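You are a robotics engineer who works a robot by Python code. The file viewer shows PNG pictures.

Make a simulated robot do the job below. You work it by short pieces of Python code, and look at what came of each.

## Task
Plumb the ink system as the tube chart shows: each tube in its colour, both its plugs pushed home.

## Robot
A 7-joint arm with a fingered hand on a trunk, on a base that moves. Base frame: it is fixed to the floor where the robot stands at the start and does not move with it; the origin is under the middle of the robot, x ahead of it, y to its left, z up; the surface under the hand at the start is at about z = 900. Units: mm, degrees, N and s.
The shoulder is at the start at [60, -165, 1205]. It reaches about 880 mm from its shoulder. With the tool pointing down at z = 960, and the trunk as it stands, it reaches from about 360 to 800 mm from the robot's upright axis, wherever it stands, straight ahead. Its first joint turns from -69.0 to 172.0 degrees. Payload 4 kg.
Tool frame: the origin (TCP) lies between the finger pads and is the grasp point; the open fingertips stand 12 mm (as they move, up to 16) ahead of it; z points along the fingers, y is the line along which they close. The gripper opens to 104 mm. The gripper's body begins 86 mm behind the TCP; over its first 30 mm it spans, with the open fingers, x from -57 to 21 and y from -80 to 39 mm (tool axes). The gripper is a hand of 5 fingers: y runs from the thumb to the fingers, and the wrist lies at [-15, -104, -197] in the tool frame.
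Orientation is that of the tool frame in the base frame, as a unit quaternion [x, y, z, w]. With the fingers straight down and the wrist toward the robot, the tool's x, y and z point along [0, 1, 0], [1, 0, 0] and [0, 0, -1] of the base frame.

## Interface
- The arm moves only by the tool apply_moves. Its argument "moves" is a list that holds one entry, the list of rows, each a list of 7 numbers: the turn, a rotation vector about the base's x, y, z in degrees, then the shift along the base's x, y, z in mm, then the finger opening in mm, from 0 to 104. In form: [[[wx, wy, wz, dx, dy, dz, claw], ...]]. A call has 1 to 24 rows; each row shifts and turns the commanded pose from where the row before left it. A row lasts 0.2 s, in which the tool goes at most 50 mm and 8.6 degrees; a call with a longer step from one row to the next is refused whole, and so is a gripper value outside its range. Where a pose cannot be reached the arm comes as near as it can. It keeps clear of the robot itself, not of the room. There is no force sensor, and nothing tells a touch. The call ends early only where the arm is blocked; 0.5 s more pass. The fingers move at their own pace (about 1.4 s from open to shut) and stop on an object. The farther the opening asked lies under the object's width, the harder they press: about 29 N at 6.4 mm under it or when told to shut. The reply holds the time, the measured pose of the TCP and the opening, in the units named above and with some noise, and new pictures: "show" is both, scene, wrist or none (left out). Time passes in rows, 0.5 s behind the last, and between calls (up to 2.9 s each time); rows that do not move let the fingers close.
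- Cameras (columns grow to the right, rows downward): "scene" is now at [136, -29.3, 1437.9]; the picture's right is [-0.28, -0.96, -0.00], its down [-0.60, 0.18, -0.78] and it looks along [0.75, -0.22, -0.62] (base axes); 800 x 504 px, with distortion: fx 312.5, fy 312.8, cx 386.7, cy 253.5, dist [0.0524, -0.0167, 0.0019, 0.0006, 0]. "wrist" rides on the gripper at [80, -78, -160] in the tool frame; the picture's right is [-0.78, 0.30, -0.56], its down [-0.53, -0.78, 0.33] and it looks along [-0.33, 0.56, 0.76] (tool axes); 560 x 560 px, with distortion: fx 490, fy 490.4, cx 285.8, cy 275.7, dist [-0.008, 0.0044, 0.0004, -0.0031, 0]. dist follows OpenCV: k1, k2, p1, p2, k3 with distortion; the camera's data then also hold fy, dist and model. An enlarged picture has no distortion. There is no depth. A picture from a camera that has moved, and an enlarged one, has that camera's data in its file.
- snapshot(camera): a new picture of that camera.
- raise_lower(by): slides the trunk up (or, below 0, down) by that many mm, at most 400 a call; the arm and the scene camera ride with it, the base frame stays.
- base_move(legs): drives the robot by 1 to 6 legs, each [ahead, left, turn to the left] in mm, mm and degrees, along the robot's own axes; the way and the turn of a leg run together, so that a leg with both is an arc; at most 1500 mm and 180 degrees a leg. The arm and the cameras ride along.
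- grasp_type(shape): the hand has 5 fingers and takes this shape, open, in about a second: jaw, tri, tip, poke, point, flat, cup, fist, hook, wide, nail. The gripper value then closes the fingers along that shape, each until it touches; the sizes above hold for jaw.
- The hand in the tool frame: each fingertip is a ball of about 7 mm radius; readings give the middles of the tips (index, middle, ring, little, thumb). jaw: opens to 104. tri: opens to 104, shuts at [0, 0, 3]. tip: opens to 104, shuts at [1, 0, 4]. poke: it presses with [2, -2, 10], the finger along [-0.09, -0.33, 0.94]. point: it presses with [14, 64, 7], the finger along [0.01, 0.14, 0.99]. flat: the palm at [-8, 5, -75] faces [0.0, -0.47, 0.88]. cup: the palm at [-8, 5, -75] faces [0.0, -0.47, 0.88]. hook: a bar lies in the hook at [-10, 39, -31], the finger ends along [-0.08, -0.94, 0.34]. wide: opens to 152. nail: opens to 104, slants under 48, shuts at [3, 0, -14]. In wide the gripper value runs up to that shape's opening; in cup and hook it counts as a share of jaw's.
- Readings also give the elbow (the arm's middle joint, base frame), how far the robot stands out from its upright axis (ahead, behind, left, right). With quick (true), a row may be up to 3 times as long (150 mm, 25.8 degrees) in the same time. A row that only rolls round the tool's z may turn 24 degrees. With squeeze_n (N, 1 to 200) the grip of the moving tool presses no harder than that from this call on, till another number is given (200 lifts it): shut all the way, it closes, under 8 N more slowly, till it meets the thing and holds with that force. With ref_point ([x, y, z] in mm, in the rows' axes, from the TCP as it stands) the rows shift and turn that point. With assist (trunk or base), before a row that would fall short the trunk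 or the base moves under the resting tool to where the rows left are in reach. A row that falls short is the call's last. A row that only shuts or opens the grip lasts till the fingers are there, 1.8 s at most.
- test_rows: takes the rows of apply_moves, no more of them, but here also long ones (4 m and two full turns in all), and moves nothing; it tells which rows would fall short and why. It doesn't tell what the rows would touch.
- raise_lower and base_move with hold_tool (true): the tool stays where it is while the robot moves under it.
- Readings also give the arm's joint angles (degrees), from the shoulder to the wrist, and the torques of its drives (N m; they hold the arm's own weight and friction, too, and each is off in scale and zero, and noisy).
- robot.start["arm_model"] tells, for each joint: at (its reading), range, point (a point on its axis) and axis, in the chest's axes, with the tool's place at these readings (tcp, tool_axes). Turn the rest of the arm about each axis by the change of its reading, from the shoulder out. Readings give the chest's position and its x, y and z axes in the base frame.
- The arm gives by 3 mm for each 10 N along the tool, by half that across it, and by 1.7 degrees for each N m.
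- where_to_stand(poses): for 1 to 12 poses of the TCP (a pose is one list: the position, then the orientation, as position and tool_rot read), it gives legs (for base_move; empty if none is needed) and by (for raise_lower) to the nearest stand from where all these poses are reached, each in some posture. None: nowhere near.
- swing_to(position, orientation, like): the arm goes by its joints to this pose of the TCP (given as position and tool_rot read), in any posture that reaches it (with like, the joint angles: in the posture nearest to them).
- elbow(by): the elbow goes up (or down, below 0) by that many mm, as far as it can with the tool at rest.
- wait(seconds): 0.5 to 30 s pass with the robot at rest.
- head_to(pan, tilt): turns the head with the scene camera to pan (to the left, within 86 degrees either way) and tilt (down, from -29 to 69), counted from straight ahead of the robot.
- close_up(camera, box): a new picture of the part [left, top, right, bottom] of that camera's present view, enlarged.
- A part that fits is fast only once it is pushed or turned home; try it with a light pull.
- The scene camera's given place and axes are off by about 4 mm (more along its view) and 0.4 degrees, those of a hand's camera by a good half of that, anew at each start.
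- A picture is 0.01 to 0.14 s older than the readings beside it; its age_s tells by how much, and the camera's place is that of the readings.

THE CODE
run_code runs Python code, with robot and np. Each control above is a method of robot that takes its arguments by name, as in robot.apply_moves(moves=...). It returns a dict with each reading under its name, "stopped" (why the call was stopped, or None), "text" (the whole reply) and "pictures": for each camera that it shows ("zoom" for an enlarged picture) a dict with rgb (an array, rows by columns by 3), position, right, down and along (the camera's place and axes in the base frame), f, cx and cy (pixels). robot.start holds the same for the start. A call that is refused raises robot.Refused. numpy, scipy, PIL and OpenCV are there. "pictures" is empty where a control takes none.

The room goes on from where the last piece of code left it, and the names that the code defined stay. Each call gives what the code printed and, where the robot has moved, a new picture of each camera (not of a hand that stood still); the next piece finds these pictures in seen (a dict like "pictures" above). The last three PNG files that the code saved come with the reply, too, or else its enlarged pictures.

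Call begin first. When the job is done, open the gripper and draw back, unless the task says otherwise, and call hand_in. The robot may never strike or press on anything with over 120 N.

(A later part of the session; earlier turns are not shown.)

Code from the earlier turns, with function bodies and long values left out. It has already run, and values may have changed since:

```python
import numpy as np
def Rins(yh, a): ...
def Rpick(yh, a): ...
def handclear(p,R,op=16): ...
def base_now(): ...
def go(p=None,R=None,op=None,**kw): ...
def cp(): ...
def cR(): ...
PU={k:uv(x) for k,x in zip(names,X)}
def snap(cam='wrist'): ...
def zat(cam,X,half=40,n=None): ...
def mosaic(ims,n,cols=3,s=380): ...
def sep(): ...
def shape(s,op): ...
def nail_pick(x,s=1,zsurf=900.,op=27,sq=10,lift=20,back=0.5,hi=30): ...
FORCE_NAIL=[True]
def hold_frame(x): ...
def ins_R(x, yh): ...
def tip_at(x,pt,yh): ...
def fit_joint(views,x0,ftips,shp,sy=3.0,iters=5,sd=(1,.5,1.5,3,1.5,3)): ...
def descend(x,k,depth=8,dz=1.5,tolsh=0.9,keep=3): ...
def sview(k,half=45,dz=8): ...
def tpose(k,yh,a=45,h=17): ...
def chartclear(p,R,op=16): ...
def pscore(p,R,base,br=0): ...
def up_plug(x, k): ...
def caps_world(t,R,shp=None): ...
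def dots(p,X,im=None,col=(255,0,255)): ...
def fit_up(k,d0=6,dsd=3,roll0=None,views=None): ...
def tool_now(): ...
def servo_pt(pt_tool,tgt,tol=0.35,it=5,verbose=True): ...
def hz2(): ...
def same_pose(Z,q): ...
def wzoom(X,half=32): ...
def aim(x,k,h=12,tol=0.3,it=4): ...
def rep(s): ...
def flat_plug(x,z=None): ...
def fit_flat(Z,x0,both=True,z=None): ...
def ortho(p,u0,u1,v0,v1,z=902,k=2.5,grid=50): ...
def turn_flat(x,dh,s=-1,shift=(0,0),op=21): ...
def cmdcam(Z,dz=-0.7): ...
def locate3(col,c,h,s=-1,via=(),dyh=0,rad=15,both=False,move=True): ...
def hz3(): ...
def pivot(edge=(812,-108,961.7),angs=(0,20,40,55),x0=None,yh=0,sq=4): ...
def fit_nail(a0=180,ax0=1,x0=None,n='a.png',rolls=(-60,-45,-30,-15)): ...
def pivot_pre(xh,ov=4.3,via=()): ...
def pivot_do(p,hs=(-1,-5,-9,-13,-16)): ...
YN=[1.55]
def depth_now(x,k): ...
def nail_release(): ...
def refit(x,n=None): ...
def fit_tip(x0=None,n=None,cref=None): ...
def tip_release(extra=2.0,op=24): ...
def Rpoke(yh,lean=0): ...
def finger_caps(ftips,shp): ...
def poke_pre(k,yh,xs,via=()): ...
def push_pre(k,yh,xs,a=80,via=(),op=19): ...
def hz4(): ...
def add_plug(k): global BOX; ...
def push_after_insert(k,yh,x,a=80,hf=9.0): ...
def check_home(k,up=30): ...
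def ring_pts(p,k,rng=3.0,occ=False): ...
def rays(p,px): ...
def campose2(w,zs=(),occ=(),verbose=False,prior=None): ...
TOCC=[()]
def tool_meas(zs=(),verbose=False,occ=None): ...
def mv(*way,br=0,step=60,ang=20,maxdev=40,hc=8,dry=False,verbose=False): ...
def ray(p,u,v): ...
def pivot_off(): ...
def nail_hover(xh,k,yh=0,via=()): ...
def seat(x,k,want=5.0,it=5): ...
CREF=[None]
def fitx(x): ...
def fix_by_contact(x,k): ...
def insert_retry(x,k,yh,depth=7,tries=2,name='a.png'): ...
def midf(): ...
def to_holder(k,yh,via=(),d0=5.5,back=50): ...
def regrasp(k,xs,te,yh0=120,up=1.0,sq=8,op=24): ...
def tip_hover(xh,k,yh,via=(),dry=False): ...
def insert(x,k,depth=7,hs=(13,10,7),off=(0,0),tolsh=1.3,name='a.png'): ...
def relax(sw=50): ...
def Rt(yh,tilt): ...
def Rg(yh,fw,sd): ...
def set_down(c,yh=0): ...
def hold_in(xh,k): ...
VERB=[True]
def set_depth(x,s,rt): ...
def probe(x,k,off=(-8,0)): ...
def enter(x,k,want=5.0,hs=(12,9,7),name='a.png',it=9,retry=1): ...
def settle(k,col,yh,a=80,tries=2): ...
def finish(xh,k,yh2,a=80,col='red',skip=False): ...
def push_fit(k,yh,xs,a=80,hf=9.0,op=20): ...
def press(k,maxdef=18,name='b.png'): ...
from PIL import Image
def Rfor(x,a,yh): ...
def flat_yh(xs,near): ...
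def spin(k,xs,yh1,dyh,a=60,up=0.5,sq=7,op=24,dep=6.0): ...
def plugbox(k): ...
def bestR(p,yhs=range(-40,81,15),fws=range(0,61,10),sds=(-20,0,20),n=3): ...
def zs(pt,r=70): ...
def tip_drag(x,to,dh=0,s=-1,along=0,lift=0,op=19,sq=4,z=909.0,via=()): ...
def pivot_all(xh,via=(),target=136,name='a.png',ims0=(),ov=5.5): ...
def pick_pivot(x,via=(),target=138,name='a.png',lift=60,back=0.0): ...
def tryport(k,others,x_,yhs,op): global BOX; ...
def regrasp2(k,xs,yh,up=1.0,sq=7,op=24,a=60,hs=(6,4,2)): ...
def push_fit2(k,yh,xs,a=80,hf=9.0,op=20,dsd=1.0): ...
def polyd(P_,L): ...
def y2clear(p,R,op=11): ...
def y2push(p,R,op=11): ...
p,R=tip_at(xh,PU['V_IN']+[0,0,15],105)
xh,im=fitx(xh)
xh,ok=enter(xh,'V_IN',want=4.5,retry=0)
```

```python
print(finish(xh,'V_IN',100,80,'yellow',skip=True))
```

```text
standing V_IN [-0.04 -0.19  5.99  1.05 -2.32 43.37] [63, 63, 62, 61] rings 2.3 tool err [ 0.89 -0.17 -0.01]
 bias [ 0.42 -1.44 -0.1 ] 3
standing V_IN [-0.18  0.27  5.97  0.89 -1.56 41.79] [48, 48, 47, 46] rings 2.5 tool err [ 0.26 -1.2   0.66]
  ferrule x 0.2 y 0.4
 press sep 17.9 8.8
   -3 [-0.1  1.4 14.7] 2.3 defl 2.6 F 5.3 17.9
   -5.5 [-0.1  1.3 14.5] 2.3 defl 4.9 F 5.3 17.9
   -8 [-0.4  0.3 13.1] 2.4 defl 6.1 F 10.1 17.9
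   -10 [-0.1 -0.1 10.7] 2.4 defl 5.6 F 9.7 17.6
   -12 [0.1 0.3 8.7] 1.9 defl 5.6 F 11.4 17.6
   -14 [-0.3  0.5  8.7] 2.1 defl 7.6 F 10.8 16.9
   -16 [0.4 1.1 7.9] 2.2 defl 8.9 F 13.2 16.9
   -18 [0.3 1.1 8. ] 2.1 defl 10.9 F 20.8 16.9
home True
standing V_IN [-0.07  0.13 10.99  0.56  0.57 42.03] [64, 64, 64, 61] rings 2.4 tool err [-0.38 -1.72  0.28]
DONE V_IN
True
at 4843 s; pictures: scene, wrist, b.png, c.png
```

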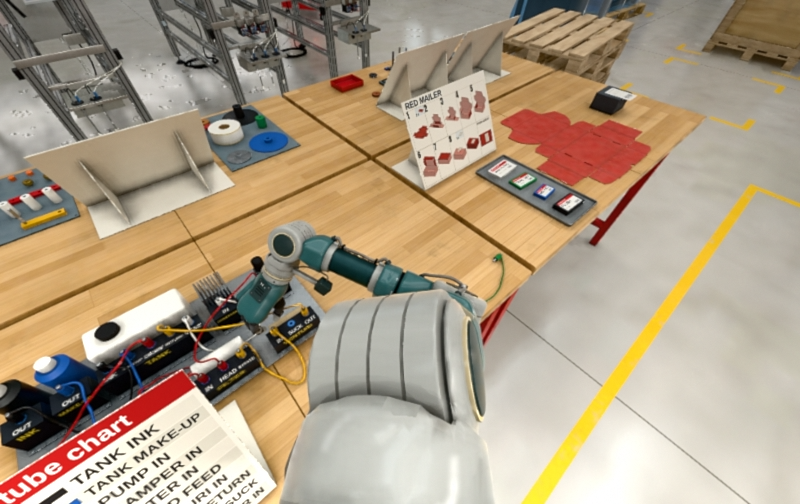

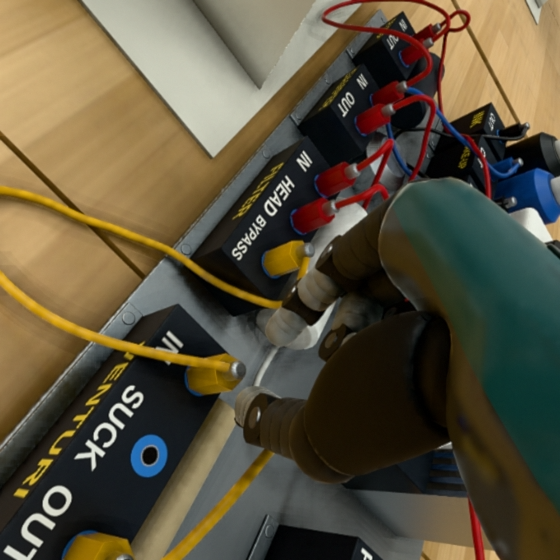

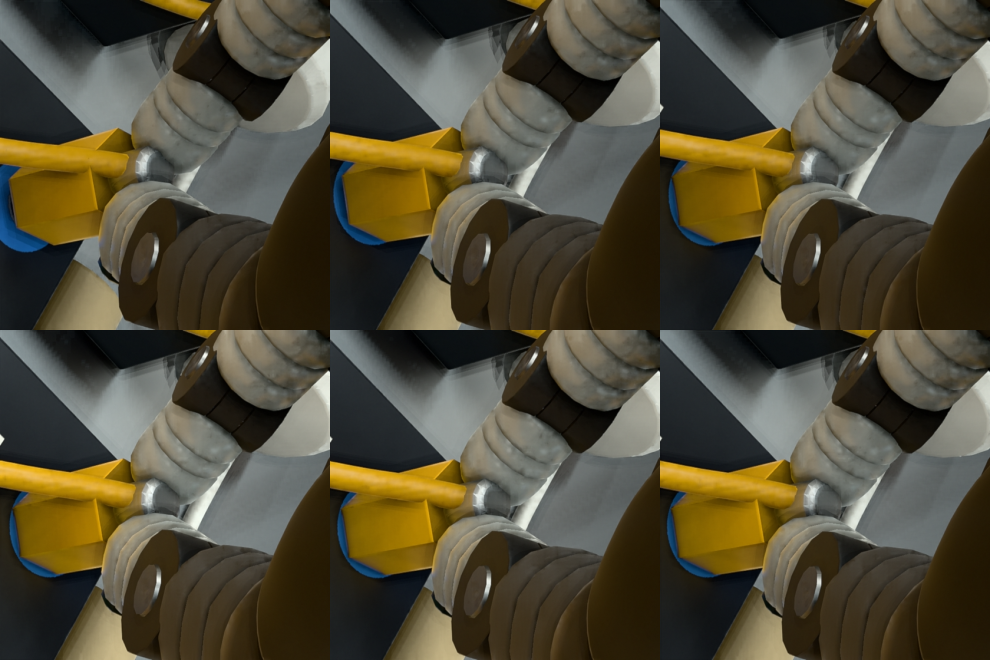

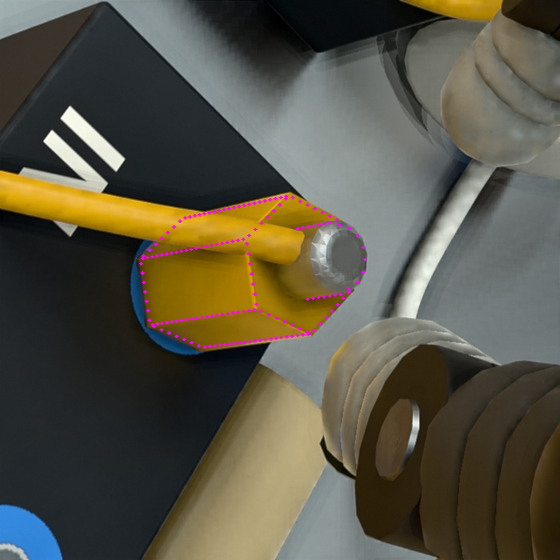

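```python
go(cp()+[0,0,50]); VERB[0]=True
mv(([660,-60,1100.],Rins(80,80)),([600,-250,1100.],Rpick(45,0)))
shape('nail',25); FORCE_NAIL[0]=True; YN[0]=0.2; CREF[0]=None
mv(([500,-420,1080.],Rpick(30,0)))
Image.fromarray(ortho(snap(),390,640,-520,-200,k=2.4)).save('a.png')
B_=base_now()
for c in ([560,-140],[580,-180],[600,-220],[650,-230],[700,-220]):
    print(c,[(yh,round(pscore([*c,893.],Rpick(yh,0),B_))) for yh in (-50,-35,-15,120,135,150,165,180)])
print(pscore([495,-330,893.],Rpick(-10,0),B_))
```

```text
plan n 6 cost 20 dev 1 clear 72 minjm 21 qend [-40.  18.  81. 117.  78. -92. -46.]
plan n 4 cost 13 dev 1 clear 188 minjm 20 qend [-45.  11. 100.  97.  81. -95. -63.]
[560, -140] [(-50, 24), (-35, 21), (-15, 18), (120, 23), (135, 24), (150, 26), (165, 30), (180, 30)]
[580, -180] [(-50, 24), (-35, 22), (-15, 19), (120, 23), (135, 23), (150, 24), (165, 28), (180, 23)]
[600, -220] [(-50, 25), (-35, 23), (-15, 21), (120, 23), (135, 23), (150, 24), (165, 23), (180, 16)]
[650, -230] [(-50, 29), (-35, 28), (-15, 27), (120, 28), (135, 30), (150, 25), (165, 17), (180, 10)]
[700, -220] [(-50, 30), (-35, 30), (-15, 30), (120, 30), (135, 28), (150, 21), (165, 13), (180, 4)]
16.15894240245142
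at 4858 s; pictures: scene, wrist, a.png
```

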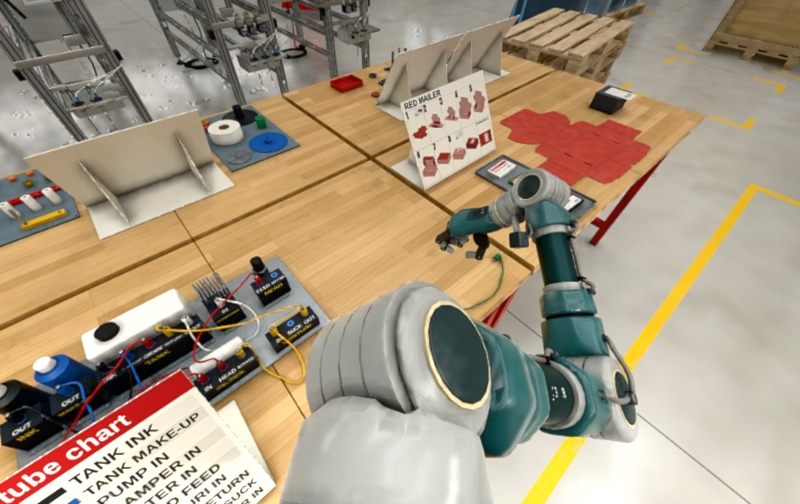

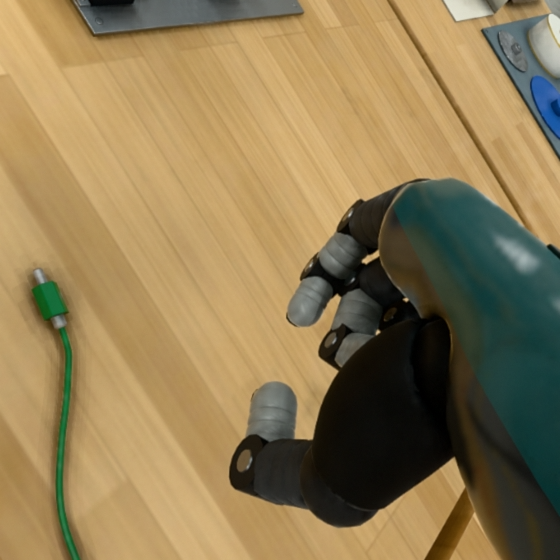

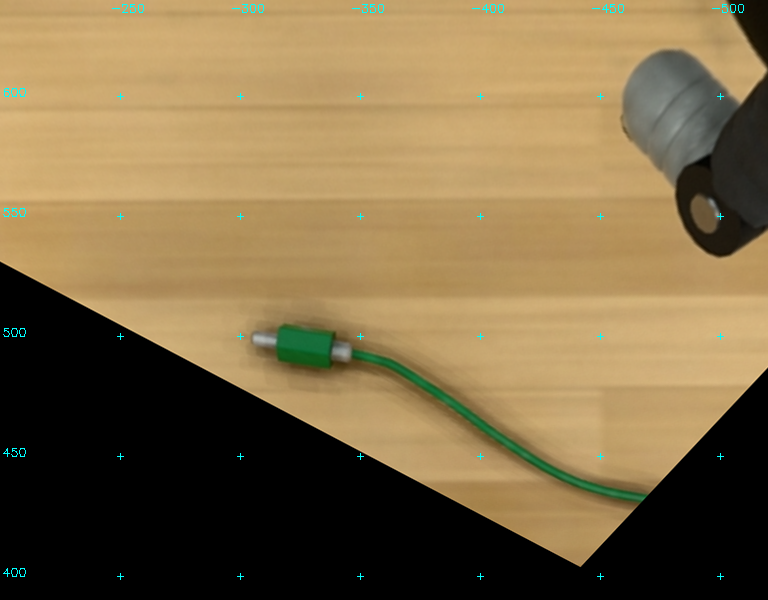

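```python
x,im=locate3('green',[496,-327],81,s=1,both=True); Image.fromarray(im).save('b.png'); print(x); assert abs(x[2]-81)<15
ok=nail_pick(x,s=1,back=0.5,lift=40,sq=8,op=25); assert ok
mv(([560,-260,960.],Rpick(-12,0)),([600,-170,955.],Rpick(-28,0))); print(sep())
set_down([590,-160],yh=-28)
mv(([600,-200,1020.],Rpick(0,0)),([580,-330,1100.],Rpick(35,0)))
Image.fromarray(ortho(snap(),420,760,-480,-60,k=1.8)).save('a.png')
```

```text
plan n 3 cost 78 dev 3 clear 87 minjm 15 qend [-51.  -7.  73. 116.  56. -54. -16.]
flat [ 495.47 -327.05   80.81] [98, 77]
flat [ 496.48 -327.32   80.96] [101]
flat [ 495.94 -328.11   80.97] [99]
[ 495.96 -327.49   80.91]
nail F 2.6 sep 26.6 -> 24.0 [[2.9, 10.7, -14.0], [2.1, -13.3, -13.8]]
plan n 4 cost 81 dev 3 clear 43 minjm 13 qend [-42.   9.  36. 127.  -0. -70.  54.]
24.0
plan n 1 cost 7 dev 0 clear 58 minjm 17 qend [-45.  12.  31. 127.  -3. -69.  61.]
plan n 5 cost 119 dev 3 clear 39 minjm 14 qend [-43.  17.  89. 109.  78. -91. -48.]
at 4892 s; pictures: scene, wrist, b.png, a.png
```

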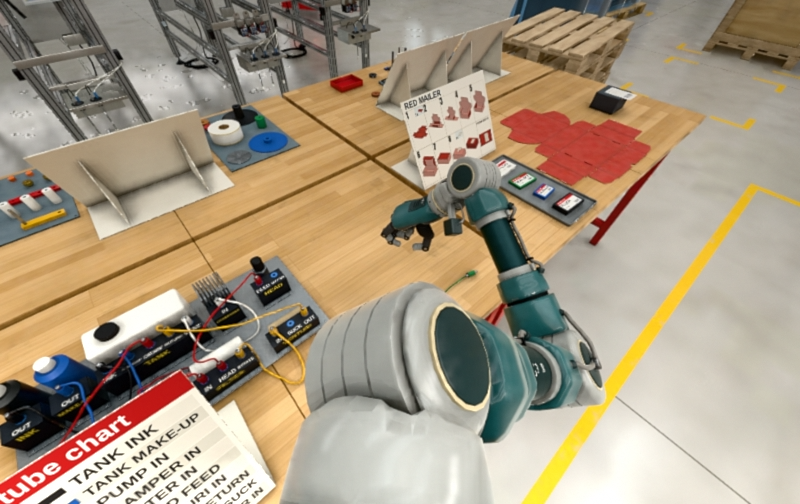

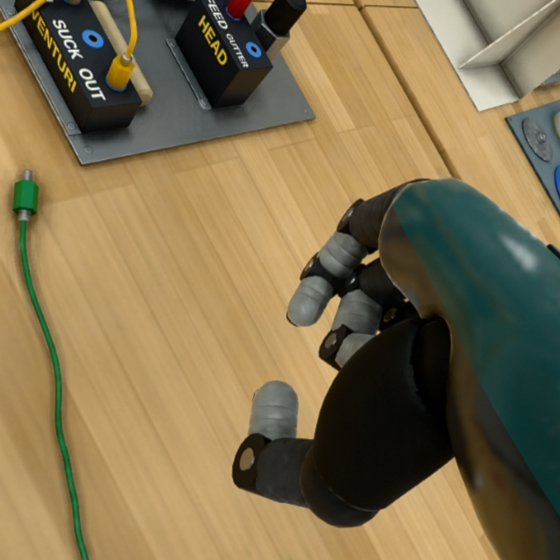

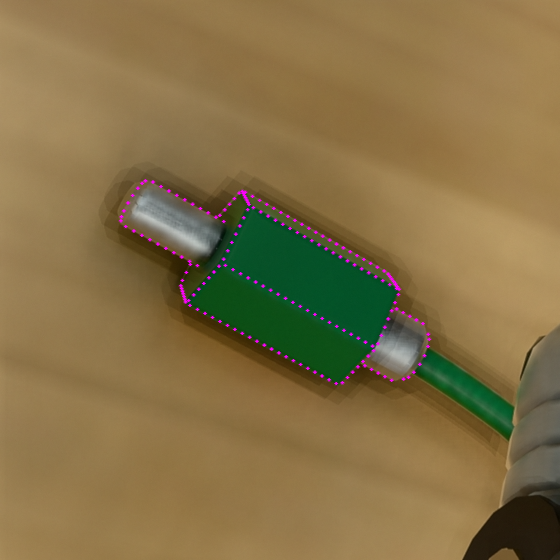

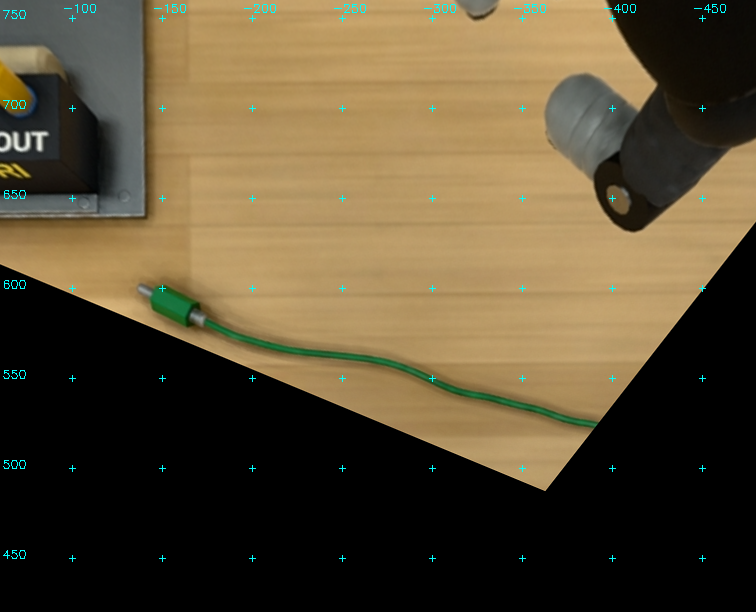

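```python
print(handclear(np.array([590,-157,893.]),Rpick(150,0),25).round())
x,im=locate3('green',[590,-157],60,s=-1,via=[([580,-240,1070.],Rpick(80,0)),([580,-180,1030.],Rpick(125,0))],both=True); Image.fromarray(im).save('a.png'); print(x)
```

```text
[  0.   0.  20.  63.   0.   2.  33.  54.  16.  22.  30.  14.  22.  32.
  57.  50.  51.  65.  93. 130. 150.]
plan n 8 cost 75 dev 2 clear 71 minjm 15 qend [ -43.   57.   28.   97.   96.  -92. -119.]
flat [ 589.19 -157.66   62.71] [101, 79]
flat [ 589.28 -158.41   62.57] [101]
flat [ 589.74 -159.1    62.59] [100]
[ 589.41 -158.39   62.62]
at 4902 s; pictures: scene, wrist, a.png
```

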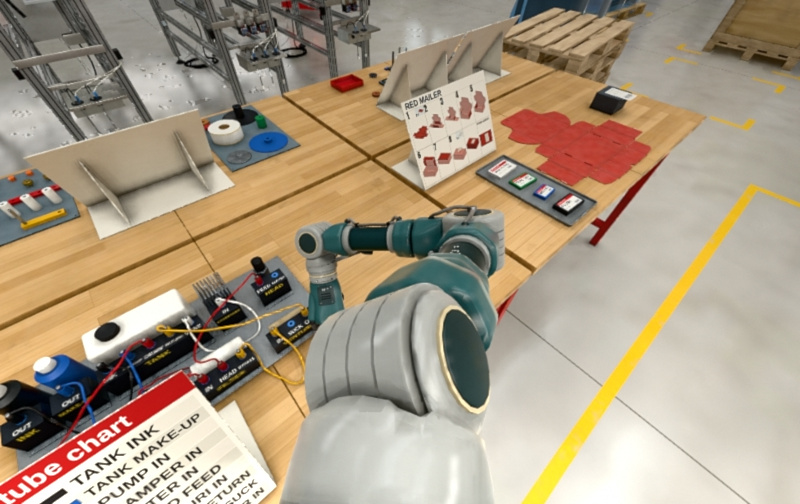

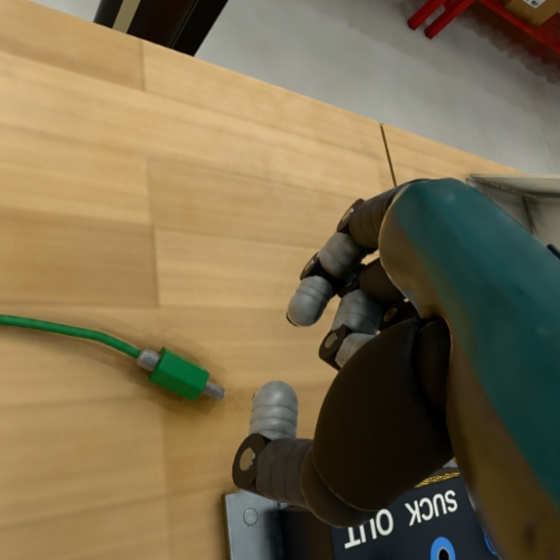

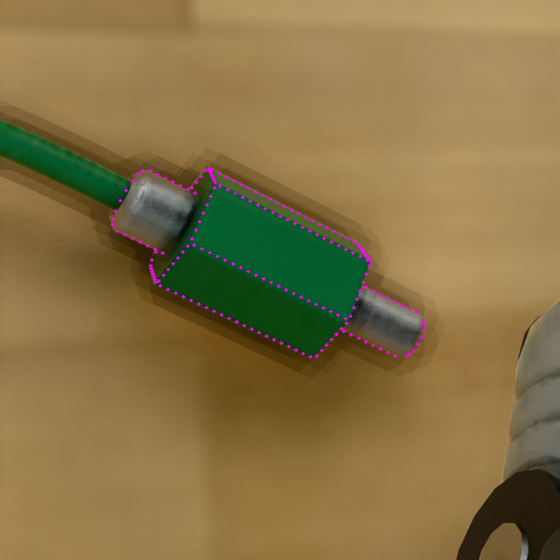

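```python
xh=pick_pivot(x,via=[([610,-180,1020.],Rpick(110,0)),([670,-190,1030.],Rpick(55,0)),([760,-150,1040.],Rpick(10,0))],target=138); print(xh,sep())
```

```text
nail F 0.1 sep 26.0 -> 24.3 [[3.6, 10.7, -15.3], [1.8, -13.6, -15.5]]
nail fit [  1.     0.19  -9.98 184.8    2.04 -40.55] [(57, 185), (56, 185), (54, 183), (54, 187), (44, 183), (21, 186)] lat -4.4 ax 1.4 sep 24.3
plan n 11 cost 73 dev 2 clear 36 minjm 19 qend [-11.  30.  38.  99.  22. -70.  16.]
nail fit [  1.69   0.07  -9.73 183.82  -0.47 -42.63] [(62, 184), (62, 179), (60, 180), (56, 183), (44, 177), (24, 189)] lat -4.6 ax 0.8 sep 25.5
 bias [-0.7   0.55 -1.23] 3 L 18.2 D 12.7 h0 4.9
nail fit [  0.9    0.22 -10.6  154.43   1.97 -41.17] [(57, 154), (57, 155), (57, 154), (56, 154), (54, 155), (39, 157)] lat -2.5 ax 3.3 sep 24.6
nail fit [  0.67   0.2  -11.32 145.58   2.11 -39.96] [(59, 146), (58, 145), (58, 145), (57, 145), (46, 143), (45, 149)] lat -1.3 ax 3.4 sep 24.6
nail fit [ -0.23   0.26 -12.25 139.6    1.57 -33.37] [(51, 140), (51, 139), (51, 140), (51, 140), (48, 140), (42, 139)] lat 0.4 ax 3.6 sep 24.6
nail fit [  0.92   0.15 -11.67 144.51  -0.84 -35.12] [(51, 145), (51, 145), (51, 144), (50, 144), (48, 143), (28, 136)] lat -1.1 ax 3.1 sep 23.0
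[  0.92   0.15 -11.67 144.51  -0.84 -35.12] 23.0
at 4936 s; pictures: scene, wrist, a.png
```

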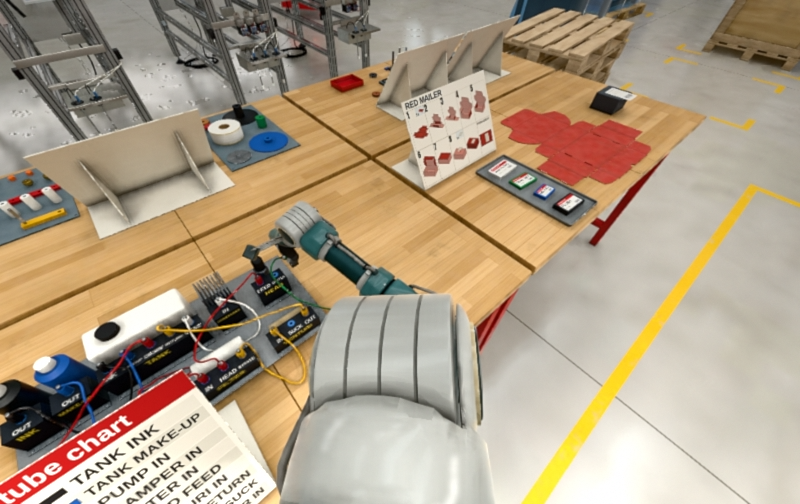

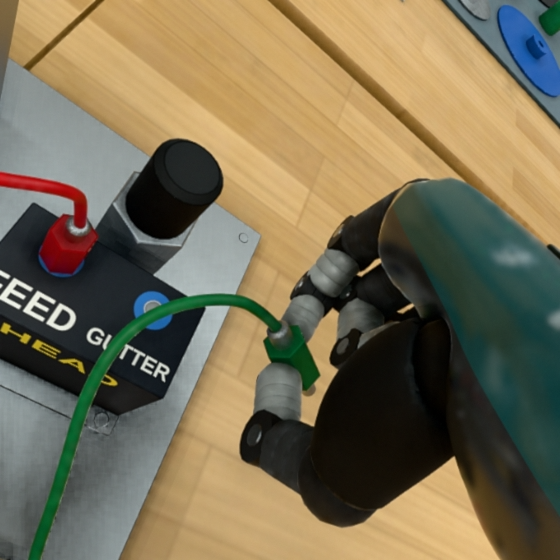

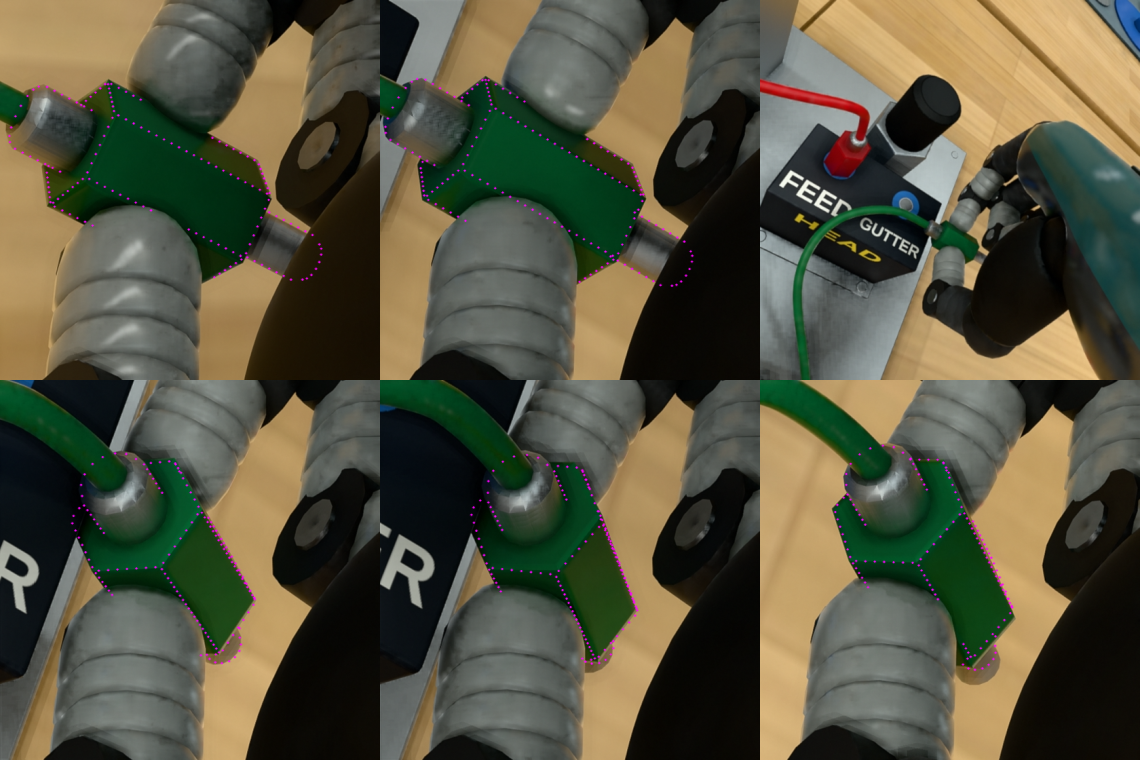

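```python
xh,im=nail_hover(xh,'H_GUT',yh=-10); ims=[im]
for d_ in ([-0.3,0,0.5,0,-2,0],[0,0,0.3,2,-3,-3]):
    x2,im=fit_nail(x0=xh+np.array(d_),n=None); ims.append(im); print('  tip',hold_frame(x2)[0])
mosaic(ims,'a.png',s=450); print(xh,hold_frame(xh)[0],sep())
```

```text
score 30 clear 7.0
plan n 4 cost 22 dev 3 clear 20 minjm 43 qend [-10.  20.  54.  86.  71. -55.   7.]
nail fit [ -0.03   0.23 -11.14 145.95   0.95 -36.82] [(50, 146), (50, 147), (49, 146), (42, 147)] lat -1.0 ax 4.1 sep 22.8
nail fit [  0.12   0.15 -11.38 145.92   1.   -36.74] [(53, 146), (52, 147), (52, 147), (52, 147)] lat -0.9 ax 3.9 sep 22.8
  tip [-18.72   0.55   1.37]
nail fit [  0.04   0.12 -11.22 146.93  -1.55 -37.19] [(53, 147), (51, 146), (51, 147), (46, 145)] lat -1.1 ax 4.0 sep 22.8
  tip [-19.02  -0.5    1.19]
[ -0.03   0.23 -11.14 145.95   0.95 -36.82] [-18.87   0.61   1.59] 22.8
at 4941 s; pictures: scene, wrist, a.png
```

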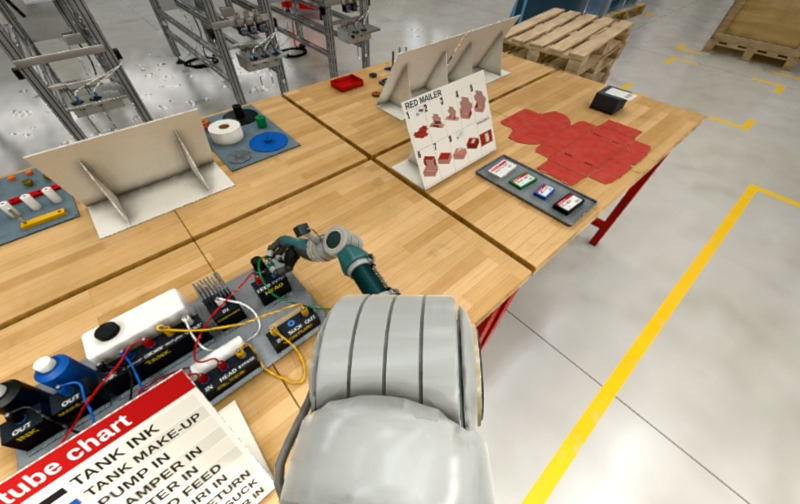

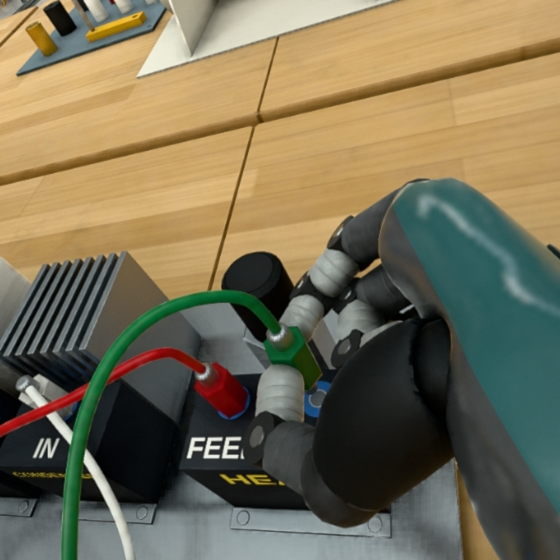

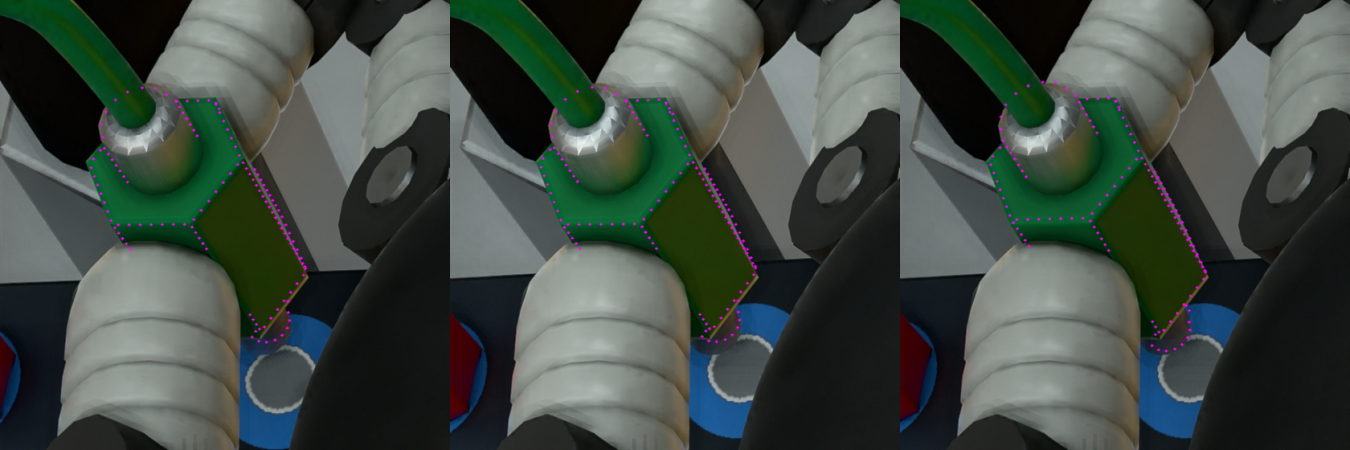

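```python
xh=x2.copy(); xh[4]=-2.3
p,R=tip_at(xh,PU['H_GUT']+[0,0,13],-10); go(p,R,step=4)
xh=probe(xh,'H_GUT',off=(-9,0)); print(xh); xh,im=fitx(xh); Image.fromarray(im).save('b.png')
p,R=tip_at(xh,PU['H_GUT']+[0,0,13],-10); go(p,R,step=4)
xh,ok=enter(xh,'H_GUT',retry=0); print(ok,sep())
```

```text
nail fit [ -0.08  -0.16 -10.58 145.88  -4.17 -34.67] [(56, 146), (55, 145), (50, 146), (46, 143)] lat -1.5 ax 4.5 sep 24.1
  probe 2.5 2.8 1.1
nail fit [ -0.5    0.07 -10.4  146.24  -2.18 -36.9 ] [(55, 146), (54, 147), (52, 146), (48, 143)] lat -1.4 ax 4.9 sep 24.1
  probe 1.5 1.4 1.1
nail fit [ -0.56   0.07 -10.42 145.97  -1.52 -37.3 ] [(53, 146), (46, 146), (46, 143), (46, 143)] lat -1.3 ax 5.0 sep 23.7
  probe 0.5 -0.5 1.1
nail fit [ -0.05   0.02 -10.87 146.88  -2.87 -36.97] [(56, 147), (53, 147), (51, 147), (48, 143)] lat -1.3 ax 4.3 sep 23.7
  probe -0.5 0.5 1.1
nail fit [ -0.12  -0.07 -10.94 146.62  -2.12 -35.81] [(51, 147), (50, 147), (49, 147), (46, 143)] lat -1.2 ax 4.3 sep 23.7
  probe -1.5 0.2 1.1
nail fit [ -0.11   0.05 -10.58 146.05  -2.37 -35.62] [(50, 146), (50, 146), (48, 145), (43, 144)] lat -1.5 ax 4.5 sep 22.5
  probe -2.5 -0.2 1.2
  s -0.2
[  0.01  -0.04 -10.77 146.05  -2.37 -35.62]
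nail fit [ -0.06  -0.17 -10.71 146.58  -3.39 -37.48] [(53, 147), (52, 147), (51, 147), (51, 147)] lat -1.4 ax 4.4 sep 22.5
 bias [-1.13  0.02 -1.94] sd [0.46 0.42 0.28] n 0.8 tilt [-0.22 -0.08]
  h 4 [ 1.1  -0.06  4.56] 0
nail fit [  0.39  -0.23 -11.05 146.46  -3.58 -34.86] [(54, 146), (52, 146), (51, 146), (45, 145)] lat -1.4 ax 3.8 sep 23.4
  tip [-0.94 -1.59 -0.13] depth 1.8 tilt [-0.4  0.2] slip 0.6 defl 1.2 0.7
nail fit [  0.14  -0.06 -10.82 141.83  -1.83 -35.35] [(56, 142), (55, 142), (54, 142), (52, 141)] lat -1.1 ax 4.2 sep 23.7
  tip [ 0.24 -0.24 -0.87] depth 0.9 tilt [2.2 4.3] slip 0.2 defl 2.1 0.8
nail fit [  0.23  -0.01 -10.82 143.06  -1.95 -35.31] [(55, 143), (54, 143), (54, 143), (51, 142)] lat -1.2 ax 4.1 sep 23.7
  tip [ 0.84  1.1  -1.17] depth -0.0 tilt [1.8 3.1] slip 0.3 defl 2.3 0
  rim
nail fit [  0.6   -0.55 -11.41 145.75  -2.73 -35.07] [(55, 146), (55, 146), (52, 144), (49, 143)] lat -1.1 ax 3.4 sep 23.7
False 23.7
at 4955 s; pictures: scene, wrist, b.png, a.png
```

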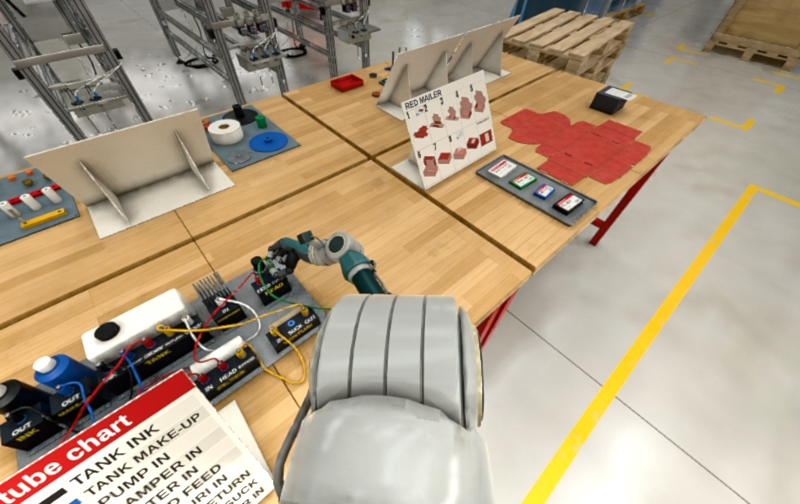

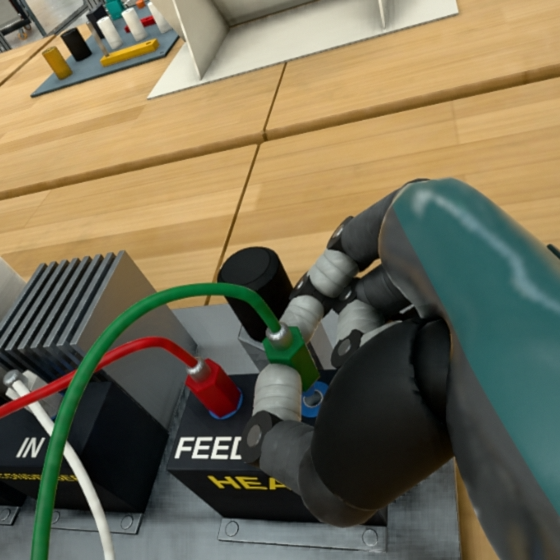

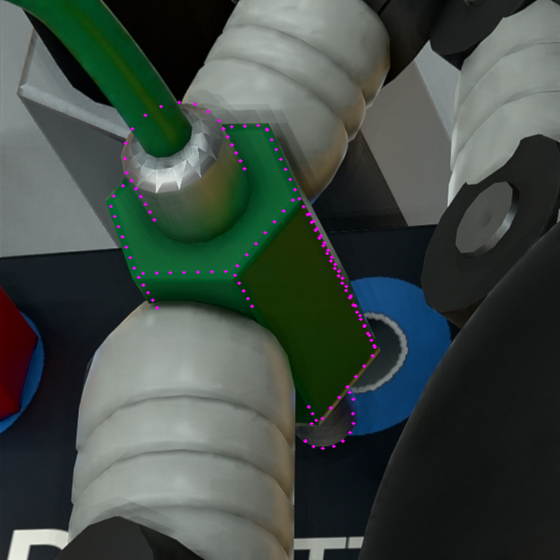

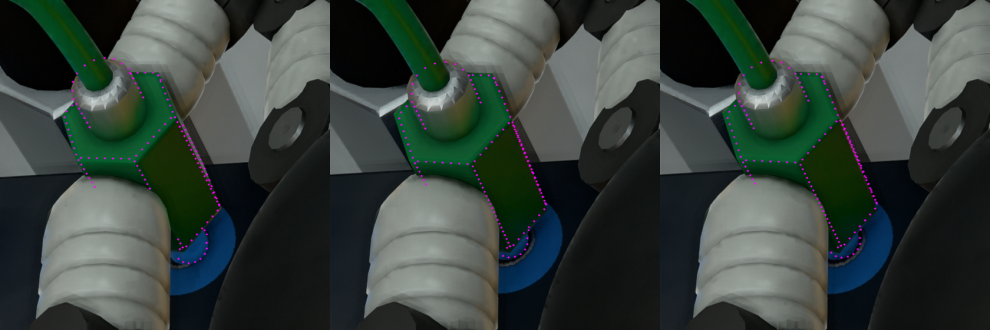

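```python
def enter2(x,k,want=5.0,hs=(13,11,9,7),name='a.png',it=11):
    TOCC[0]=(); tip,d=hold_frame(x); B=[]; R=cR(); b=np.zeros(3)
    def meas(reps=2):
        o=[]
        for i in range(reps+1):
            t,Rm,n,q=tool_meas([zat('wrist',PU[k],22)])
            if n>=0.45: o.append((t,Rm,n,q))
            if len(o)>=reps: break
        if not o: return t,Rm,0,q
        return np.mean([a[0] for a in o],0),o[-1][1],o[-1][2],o[-1][3]
    for h in hs:
        go(PU[k]+[0,0,h]-R@tip-b,step=6); t,Rm,n,q=meas()
        if n>=0.6: B.append(t+Rm@tip-(cp()+R@tip)); b=np.mean(B,0)
    assert len(B)>=2,'no rings'
    print(' bias',b,'sd',np.std(B,0),'n',n,'tilt',np.degrees((Rm@d)[:2])); TOCC[0]=(k,); e=np.zeros(3)
    for h in (4,3,2.2):
        go(PU[k]+[0,0,h]-R@tip-b,step=2); t,Rm,n,q=meas()
        if n<0.45: e=np.zeros(3); continue
        e=t+Rm@tip-PU[k]; print('  h',h,e,n)
        if np.linalg.norm(e[:2])<0.7: break
        if h>2.5: b=b+0.5*np.r_[e[:2],0]
    go(PU[k]+[0,0,-1.9]-R@tip-b-0.3*np.r_[e[:2],0],step=1.5); c0=np.array(x[:3]); ims=[]; ok=False
    for i in range(it):
        x,im=fitx(x); ims.append(im); t,Rm,n,q=meas(); tip,d=hold_frame(x); e=t+Rm@tip-PU[k]; dw=Rm@d
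        m=e[:2]-dw[:2]*(-e[2]); r_=t+Rm@tip-q['position']; r_/=np.linalg.norm(r_); s=-(m@r_[:2])/(r_[:2]@r_[:2]); dp=-(e[2]+0.5*np.clip(s,-2,2)*r_[2]); slip=(c0-x[:3])@d; df=(t+Rm@tip-cp()-R@tip-b)[2]
        print('  tip',e,'depth %.1f'%dp,'tilt',np.degrees(dw[:2]).round(1),'slip %.1f'%slip,'defl %.1f'%df,n)
        if n>0 and dp>want: ok=True; break
        if n>0 and ((dp<0.0 and df>2.2) or (i>=2 and dp<1.3 and df+slip>4)): print('  stuck'); break
        if slip>(2.2 if dp<2 else 3.5) or df>5.5: ok=dp>3.6; break
        tl=np.linalg.norm(dw[:2]); go(cp()+[*(np.clip(dw[:2]*14,-1.3,1.3) if dp>0.5 else (0,0)),-0.5 if tl>0.07 else -1.3])
    mosaic(ims[-6:],name,s=330); return x,ok
YN[0]=0.1; xh[1]=-0.1; xh,im=fitx(xh)
p,R=tip_at(xh,PU['H_GUT']+[0,0,13],-10); go(p,R,step=4); xh,im=fitx(xh)
xh,ok=enter2(xh,'H_GUT'); print(ok,sep())
```

```text
nail fit [  0.06  -0.12 -10.84 145.27  -2.68 -35.42] [(56, 145), (51, 144), (50, 144), (50, 144)] lat -1.3 ax 4.2 sep 23.7
nail fit [  0.16  -0.11 -10.79 144.63  -1.99 -36.17] [(54, 145), (53, 145), (50, 145), (49, 144)] lat -1.3 ax 4.2 sep 23.7
 bias [-1.1  -0.73 -1.96] sd [0.1  0.41 0.67] n 0.8 tilt [0.76 0.83]
nail fit [  0.19  -0.17 -10.64 147.11  -4.66 -37.95] [(54, 147), (53, 147), (52, 147), (50, 145)] lat -1.7 ax 4.2 sep 22.7
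  tip [-0.66  0.76  0.32] depth -0.2 tilt [-2.1 -1.3] slip -0.1 defl 2.3 0
nail fit [  0.22  -0.21 -10.68 146.74  -4.09 -38.98] [(54, 147), (54, 148), (54, 147), (51, 145)] lat -1.6 ax 4.2 sep 22.7
  tip [-0.31  0.7   0.3 ] depth -0.4 tilt [-1.5 -1. ] slip -0.0 defl 3.5 0
nail fit [  0.64  -0.2  -11.59 146.23  -4.99 -35.64] [(58, 146), (57, 146), (57, 146), (55, 146)] lat -1.1 ax 3.3 sep 22.7
  tip [-0.72  0.34  0.79] depth -0.5 tilt [-2.3 -0.4] slip 0.8 defl 4.4 0
nail fit [  1.03  -0.26 -11.69 147.18  -6.22 -38.11] [(56, 147), (55, 147), (52, 147), (52, 147)] lat -1.2 ax 2.9 sep 22.7
  tip [-2.07 -0.38 -0.4 ] depth 1.2 tilt [-3.6 -1. ] slip 1.2 defl 4.1 0.6
  stuck
False 22.700000000000003
at 4961 s; pictures: scene, wrist, a.png
```

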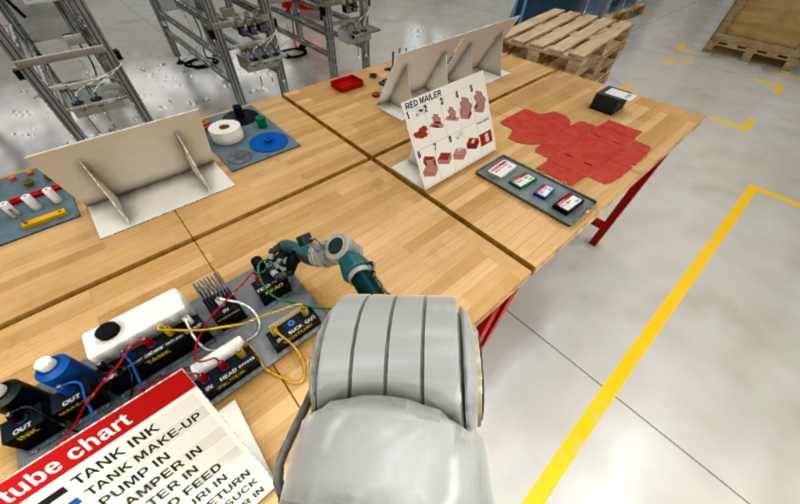

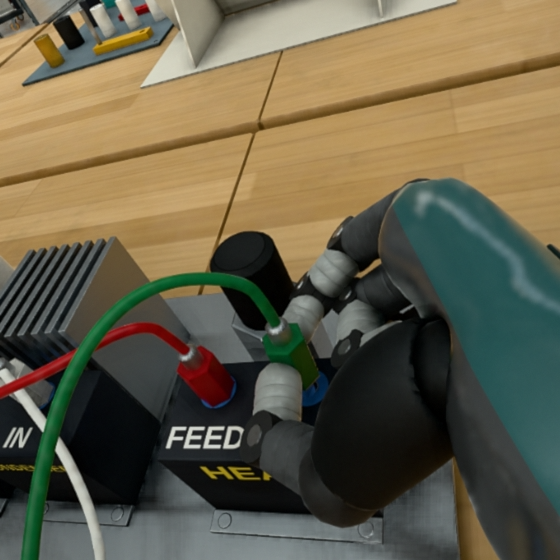

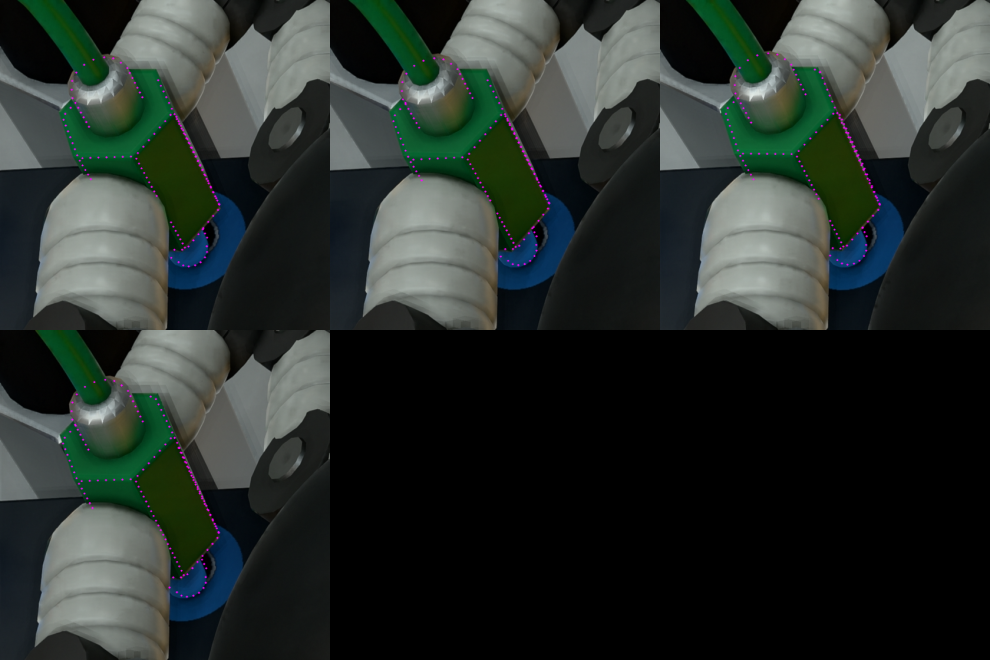

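```python
def step(dv,k,st=1.5):
    global xh
    go(cp()+dv,step=st); xh,im=fitx(xh); o=[]
    for i in range(3):
        t,Rm,n,q=tool_meas([zat('wrist',PU[k],22)]); tip,d=hold_frame(xh); o.append([*(t+Rm@tip-PU[k]),n])
    o=np.array(o); g=o[o[:,3]>0.4]; print('   tip',(g if len(g) else o).mean(0),len(g),'tilt',np.degrees((Rm@d)[:2]).round(1),'cmd',(cp()+cR()@tip-PU[k]).round(1)); return im
ims=[step([0,0,6],'H_GUT'),step([1.6,0,0],'H_GUT'),step([0,0,-2.5],'H_GUT')]; mosaic(ims,'a.png',s=450)
```

```text
nail fit [ -0.29  -0.14 -11.14 149.32  -2.99 -41.69] [(54, 149), (53, 147), (52, 149), (45, 151)] lat -1.1 ax 4.3 sep 22.3
   tip [-0.58 -1.26  1.16  0.  ] 0 tilt [-0.9 -3.7] cmd [ 0.3 -1.6  2. ]
nail fit [ -0.21  -0.12 -11.41 149.04  -3.15 -41.13] [(58, 149), (56, 149), (54, 148), (51, 148)] lat -0.9 ax 4.1 sep 22.3
   tip [ 1.06 -2.69  0.82  0.67] 3 tilt [-1.  -3.3] cmd [ 1.8 -1.6  2.3]
nail fit [ -0.1    0.01 -11.25 148.44  -0.94 -38.6 ] [(52, 148), (51, 149), (47, 148), (47, 149)] lat -1.1 ax 4.1 sep 22.1
   tip [ 2.48 -1.72  0.19  0.  ] 0 tilt [ 1.3 -3.2] cmd [ 2.9 -1.4 -0.2]
at 4964 s; pictures: scene, wrist, a.png
```

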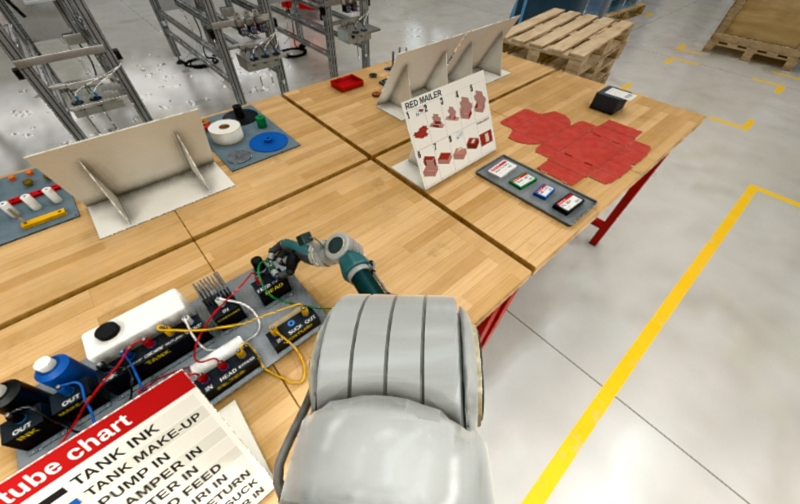

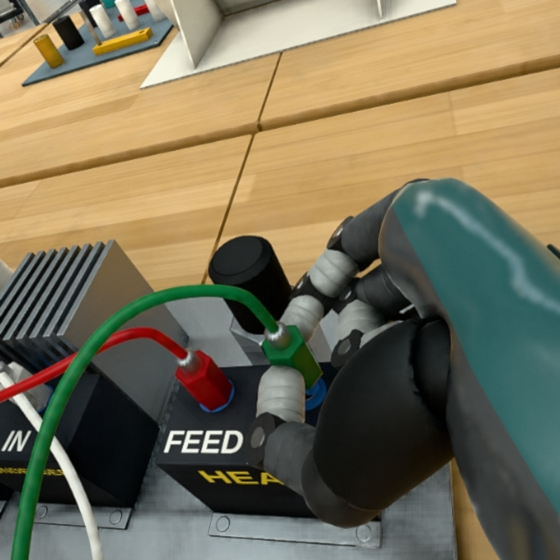

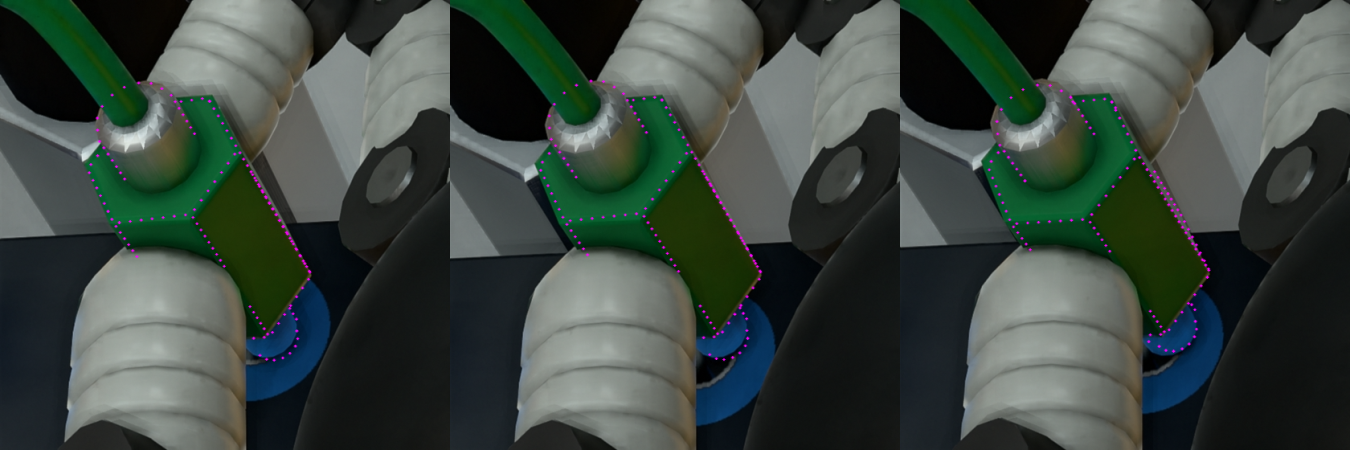

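```python
go(cp()+[0,0,5],step=2); xh,im=fitx(xh)
p,R=tip_at(xh,PU['H_GUT']+[0.8,1.0,7],-10); go(p,R,step=2)
ims=[step([0,0,0],'H_GUT'),step([0,0,-2.5],'H_GUT')]; mosaic(ims,'a.png',s=560)
```

```text
nail fit [ -0.16  -0.08 -10.88 147.84  -1.4  -38.63] [(52, 148), (52, 147), (51, 148), (50, 148)] lat -1.3 ax 4.3 sep 21.8
nail fit [  0.69  -0.09 -11.57 147.11  -1.03 -35.5 ] [(51, 147), (51, 148), (50, 147), (48, 148)] lat -1.1 ax 3.3 sep 21.8
   tip [-1.35  1.15  7.39  0.  ] 0 tilt [0.3 0.7] cmd [0.9 1.1 8.1]
nail fit [  0.27  -0.27 -10.8  147.1   -3.94 -36.69] [(55, 147), (54, 147), (51, 146), (49, 146)] lat -1.6 ax 4.0 sep 23.4
   tip [-1.86  1.55  4.74  0.  ] 0 tilt [-2.5  1.1] cmd [-0.3  1.8  4.8]
at 4967 s; pictures: scene, wrist, a.png
```

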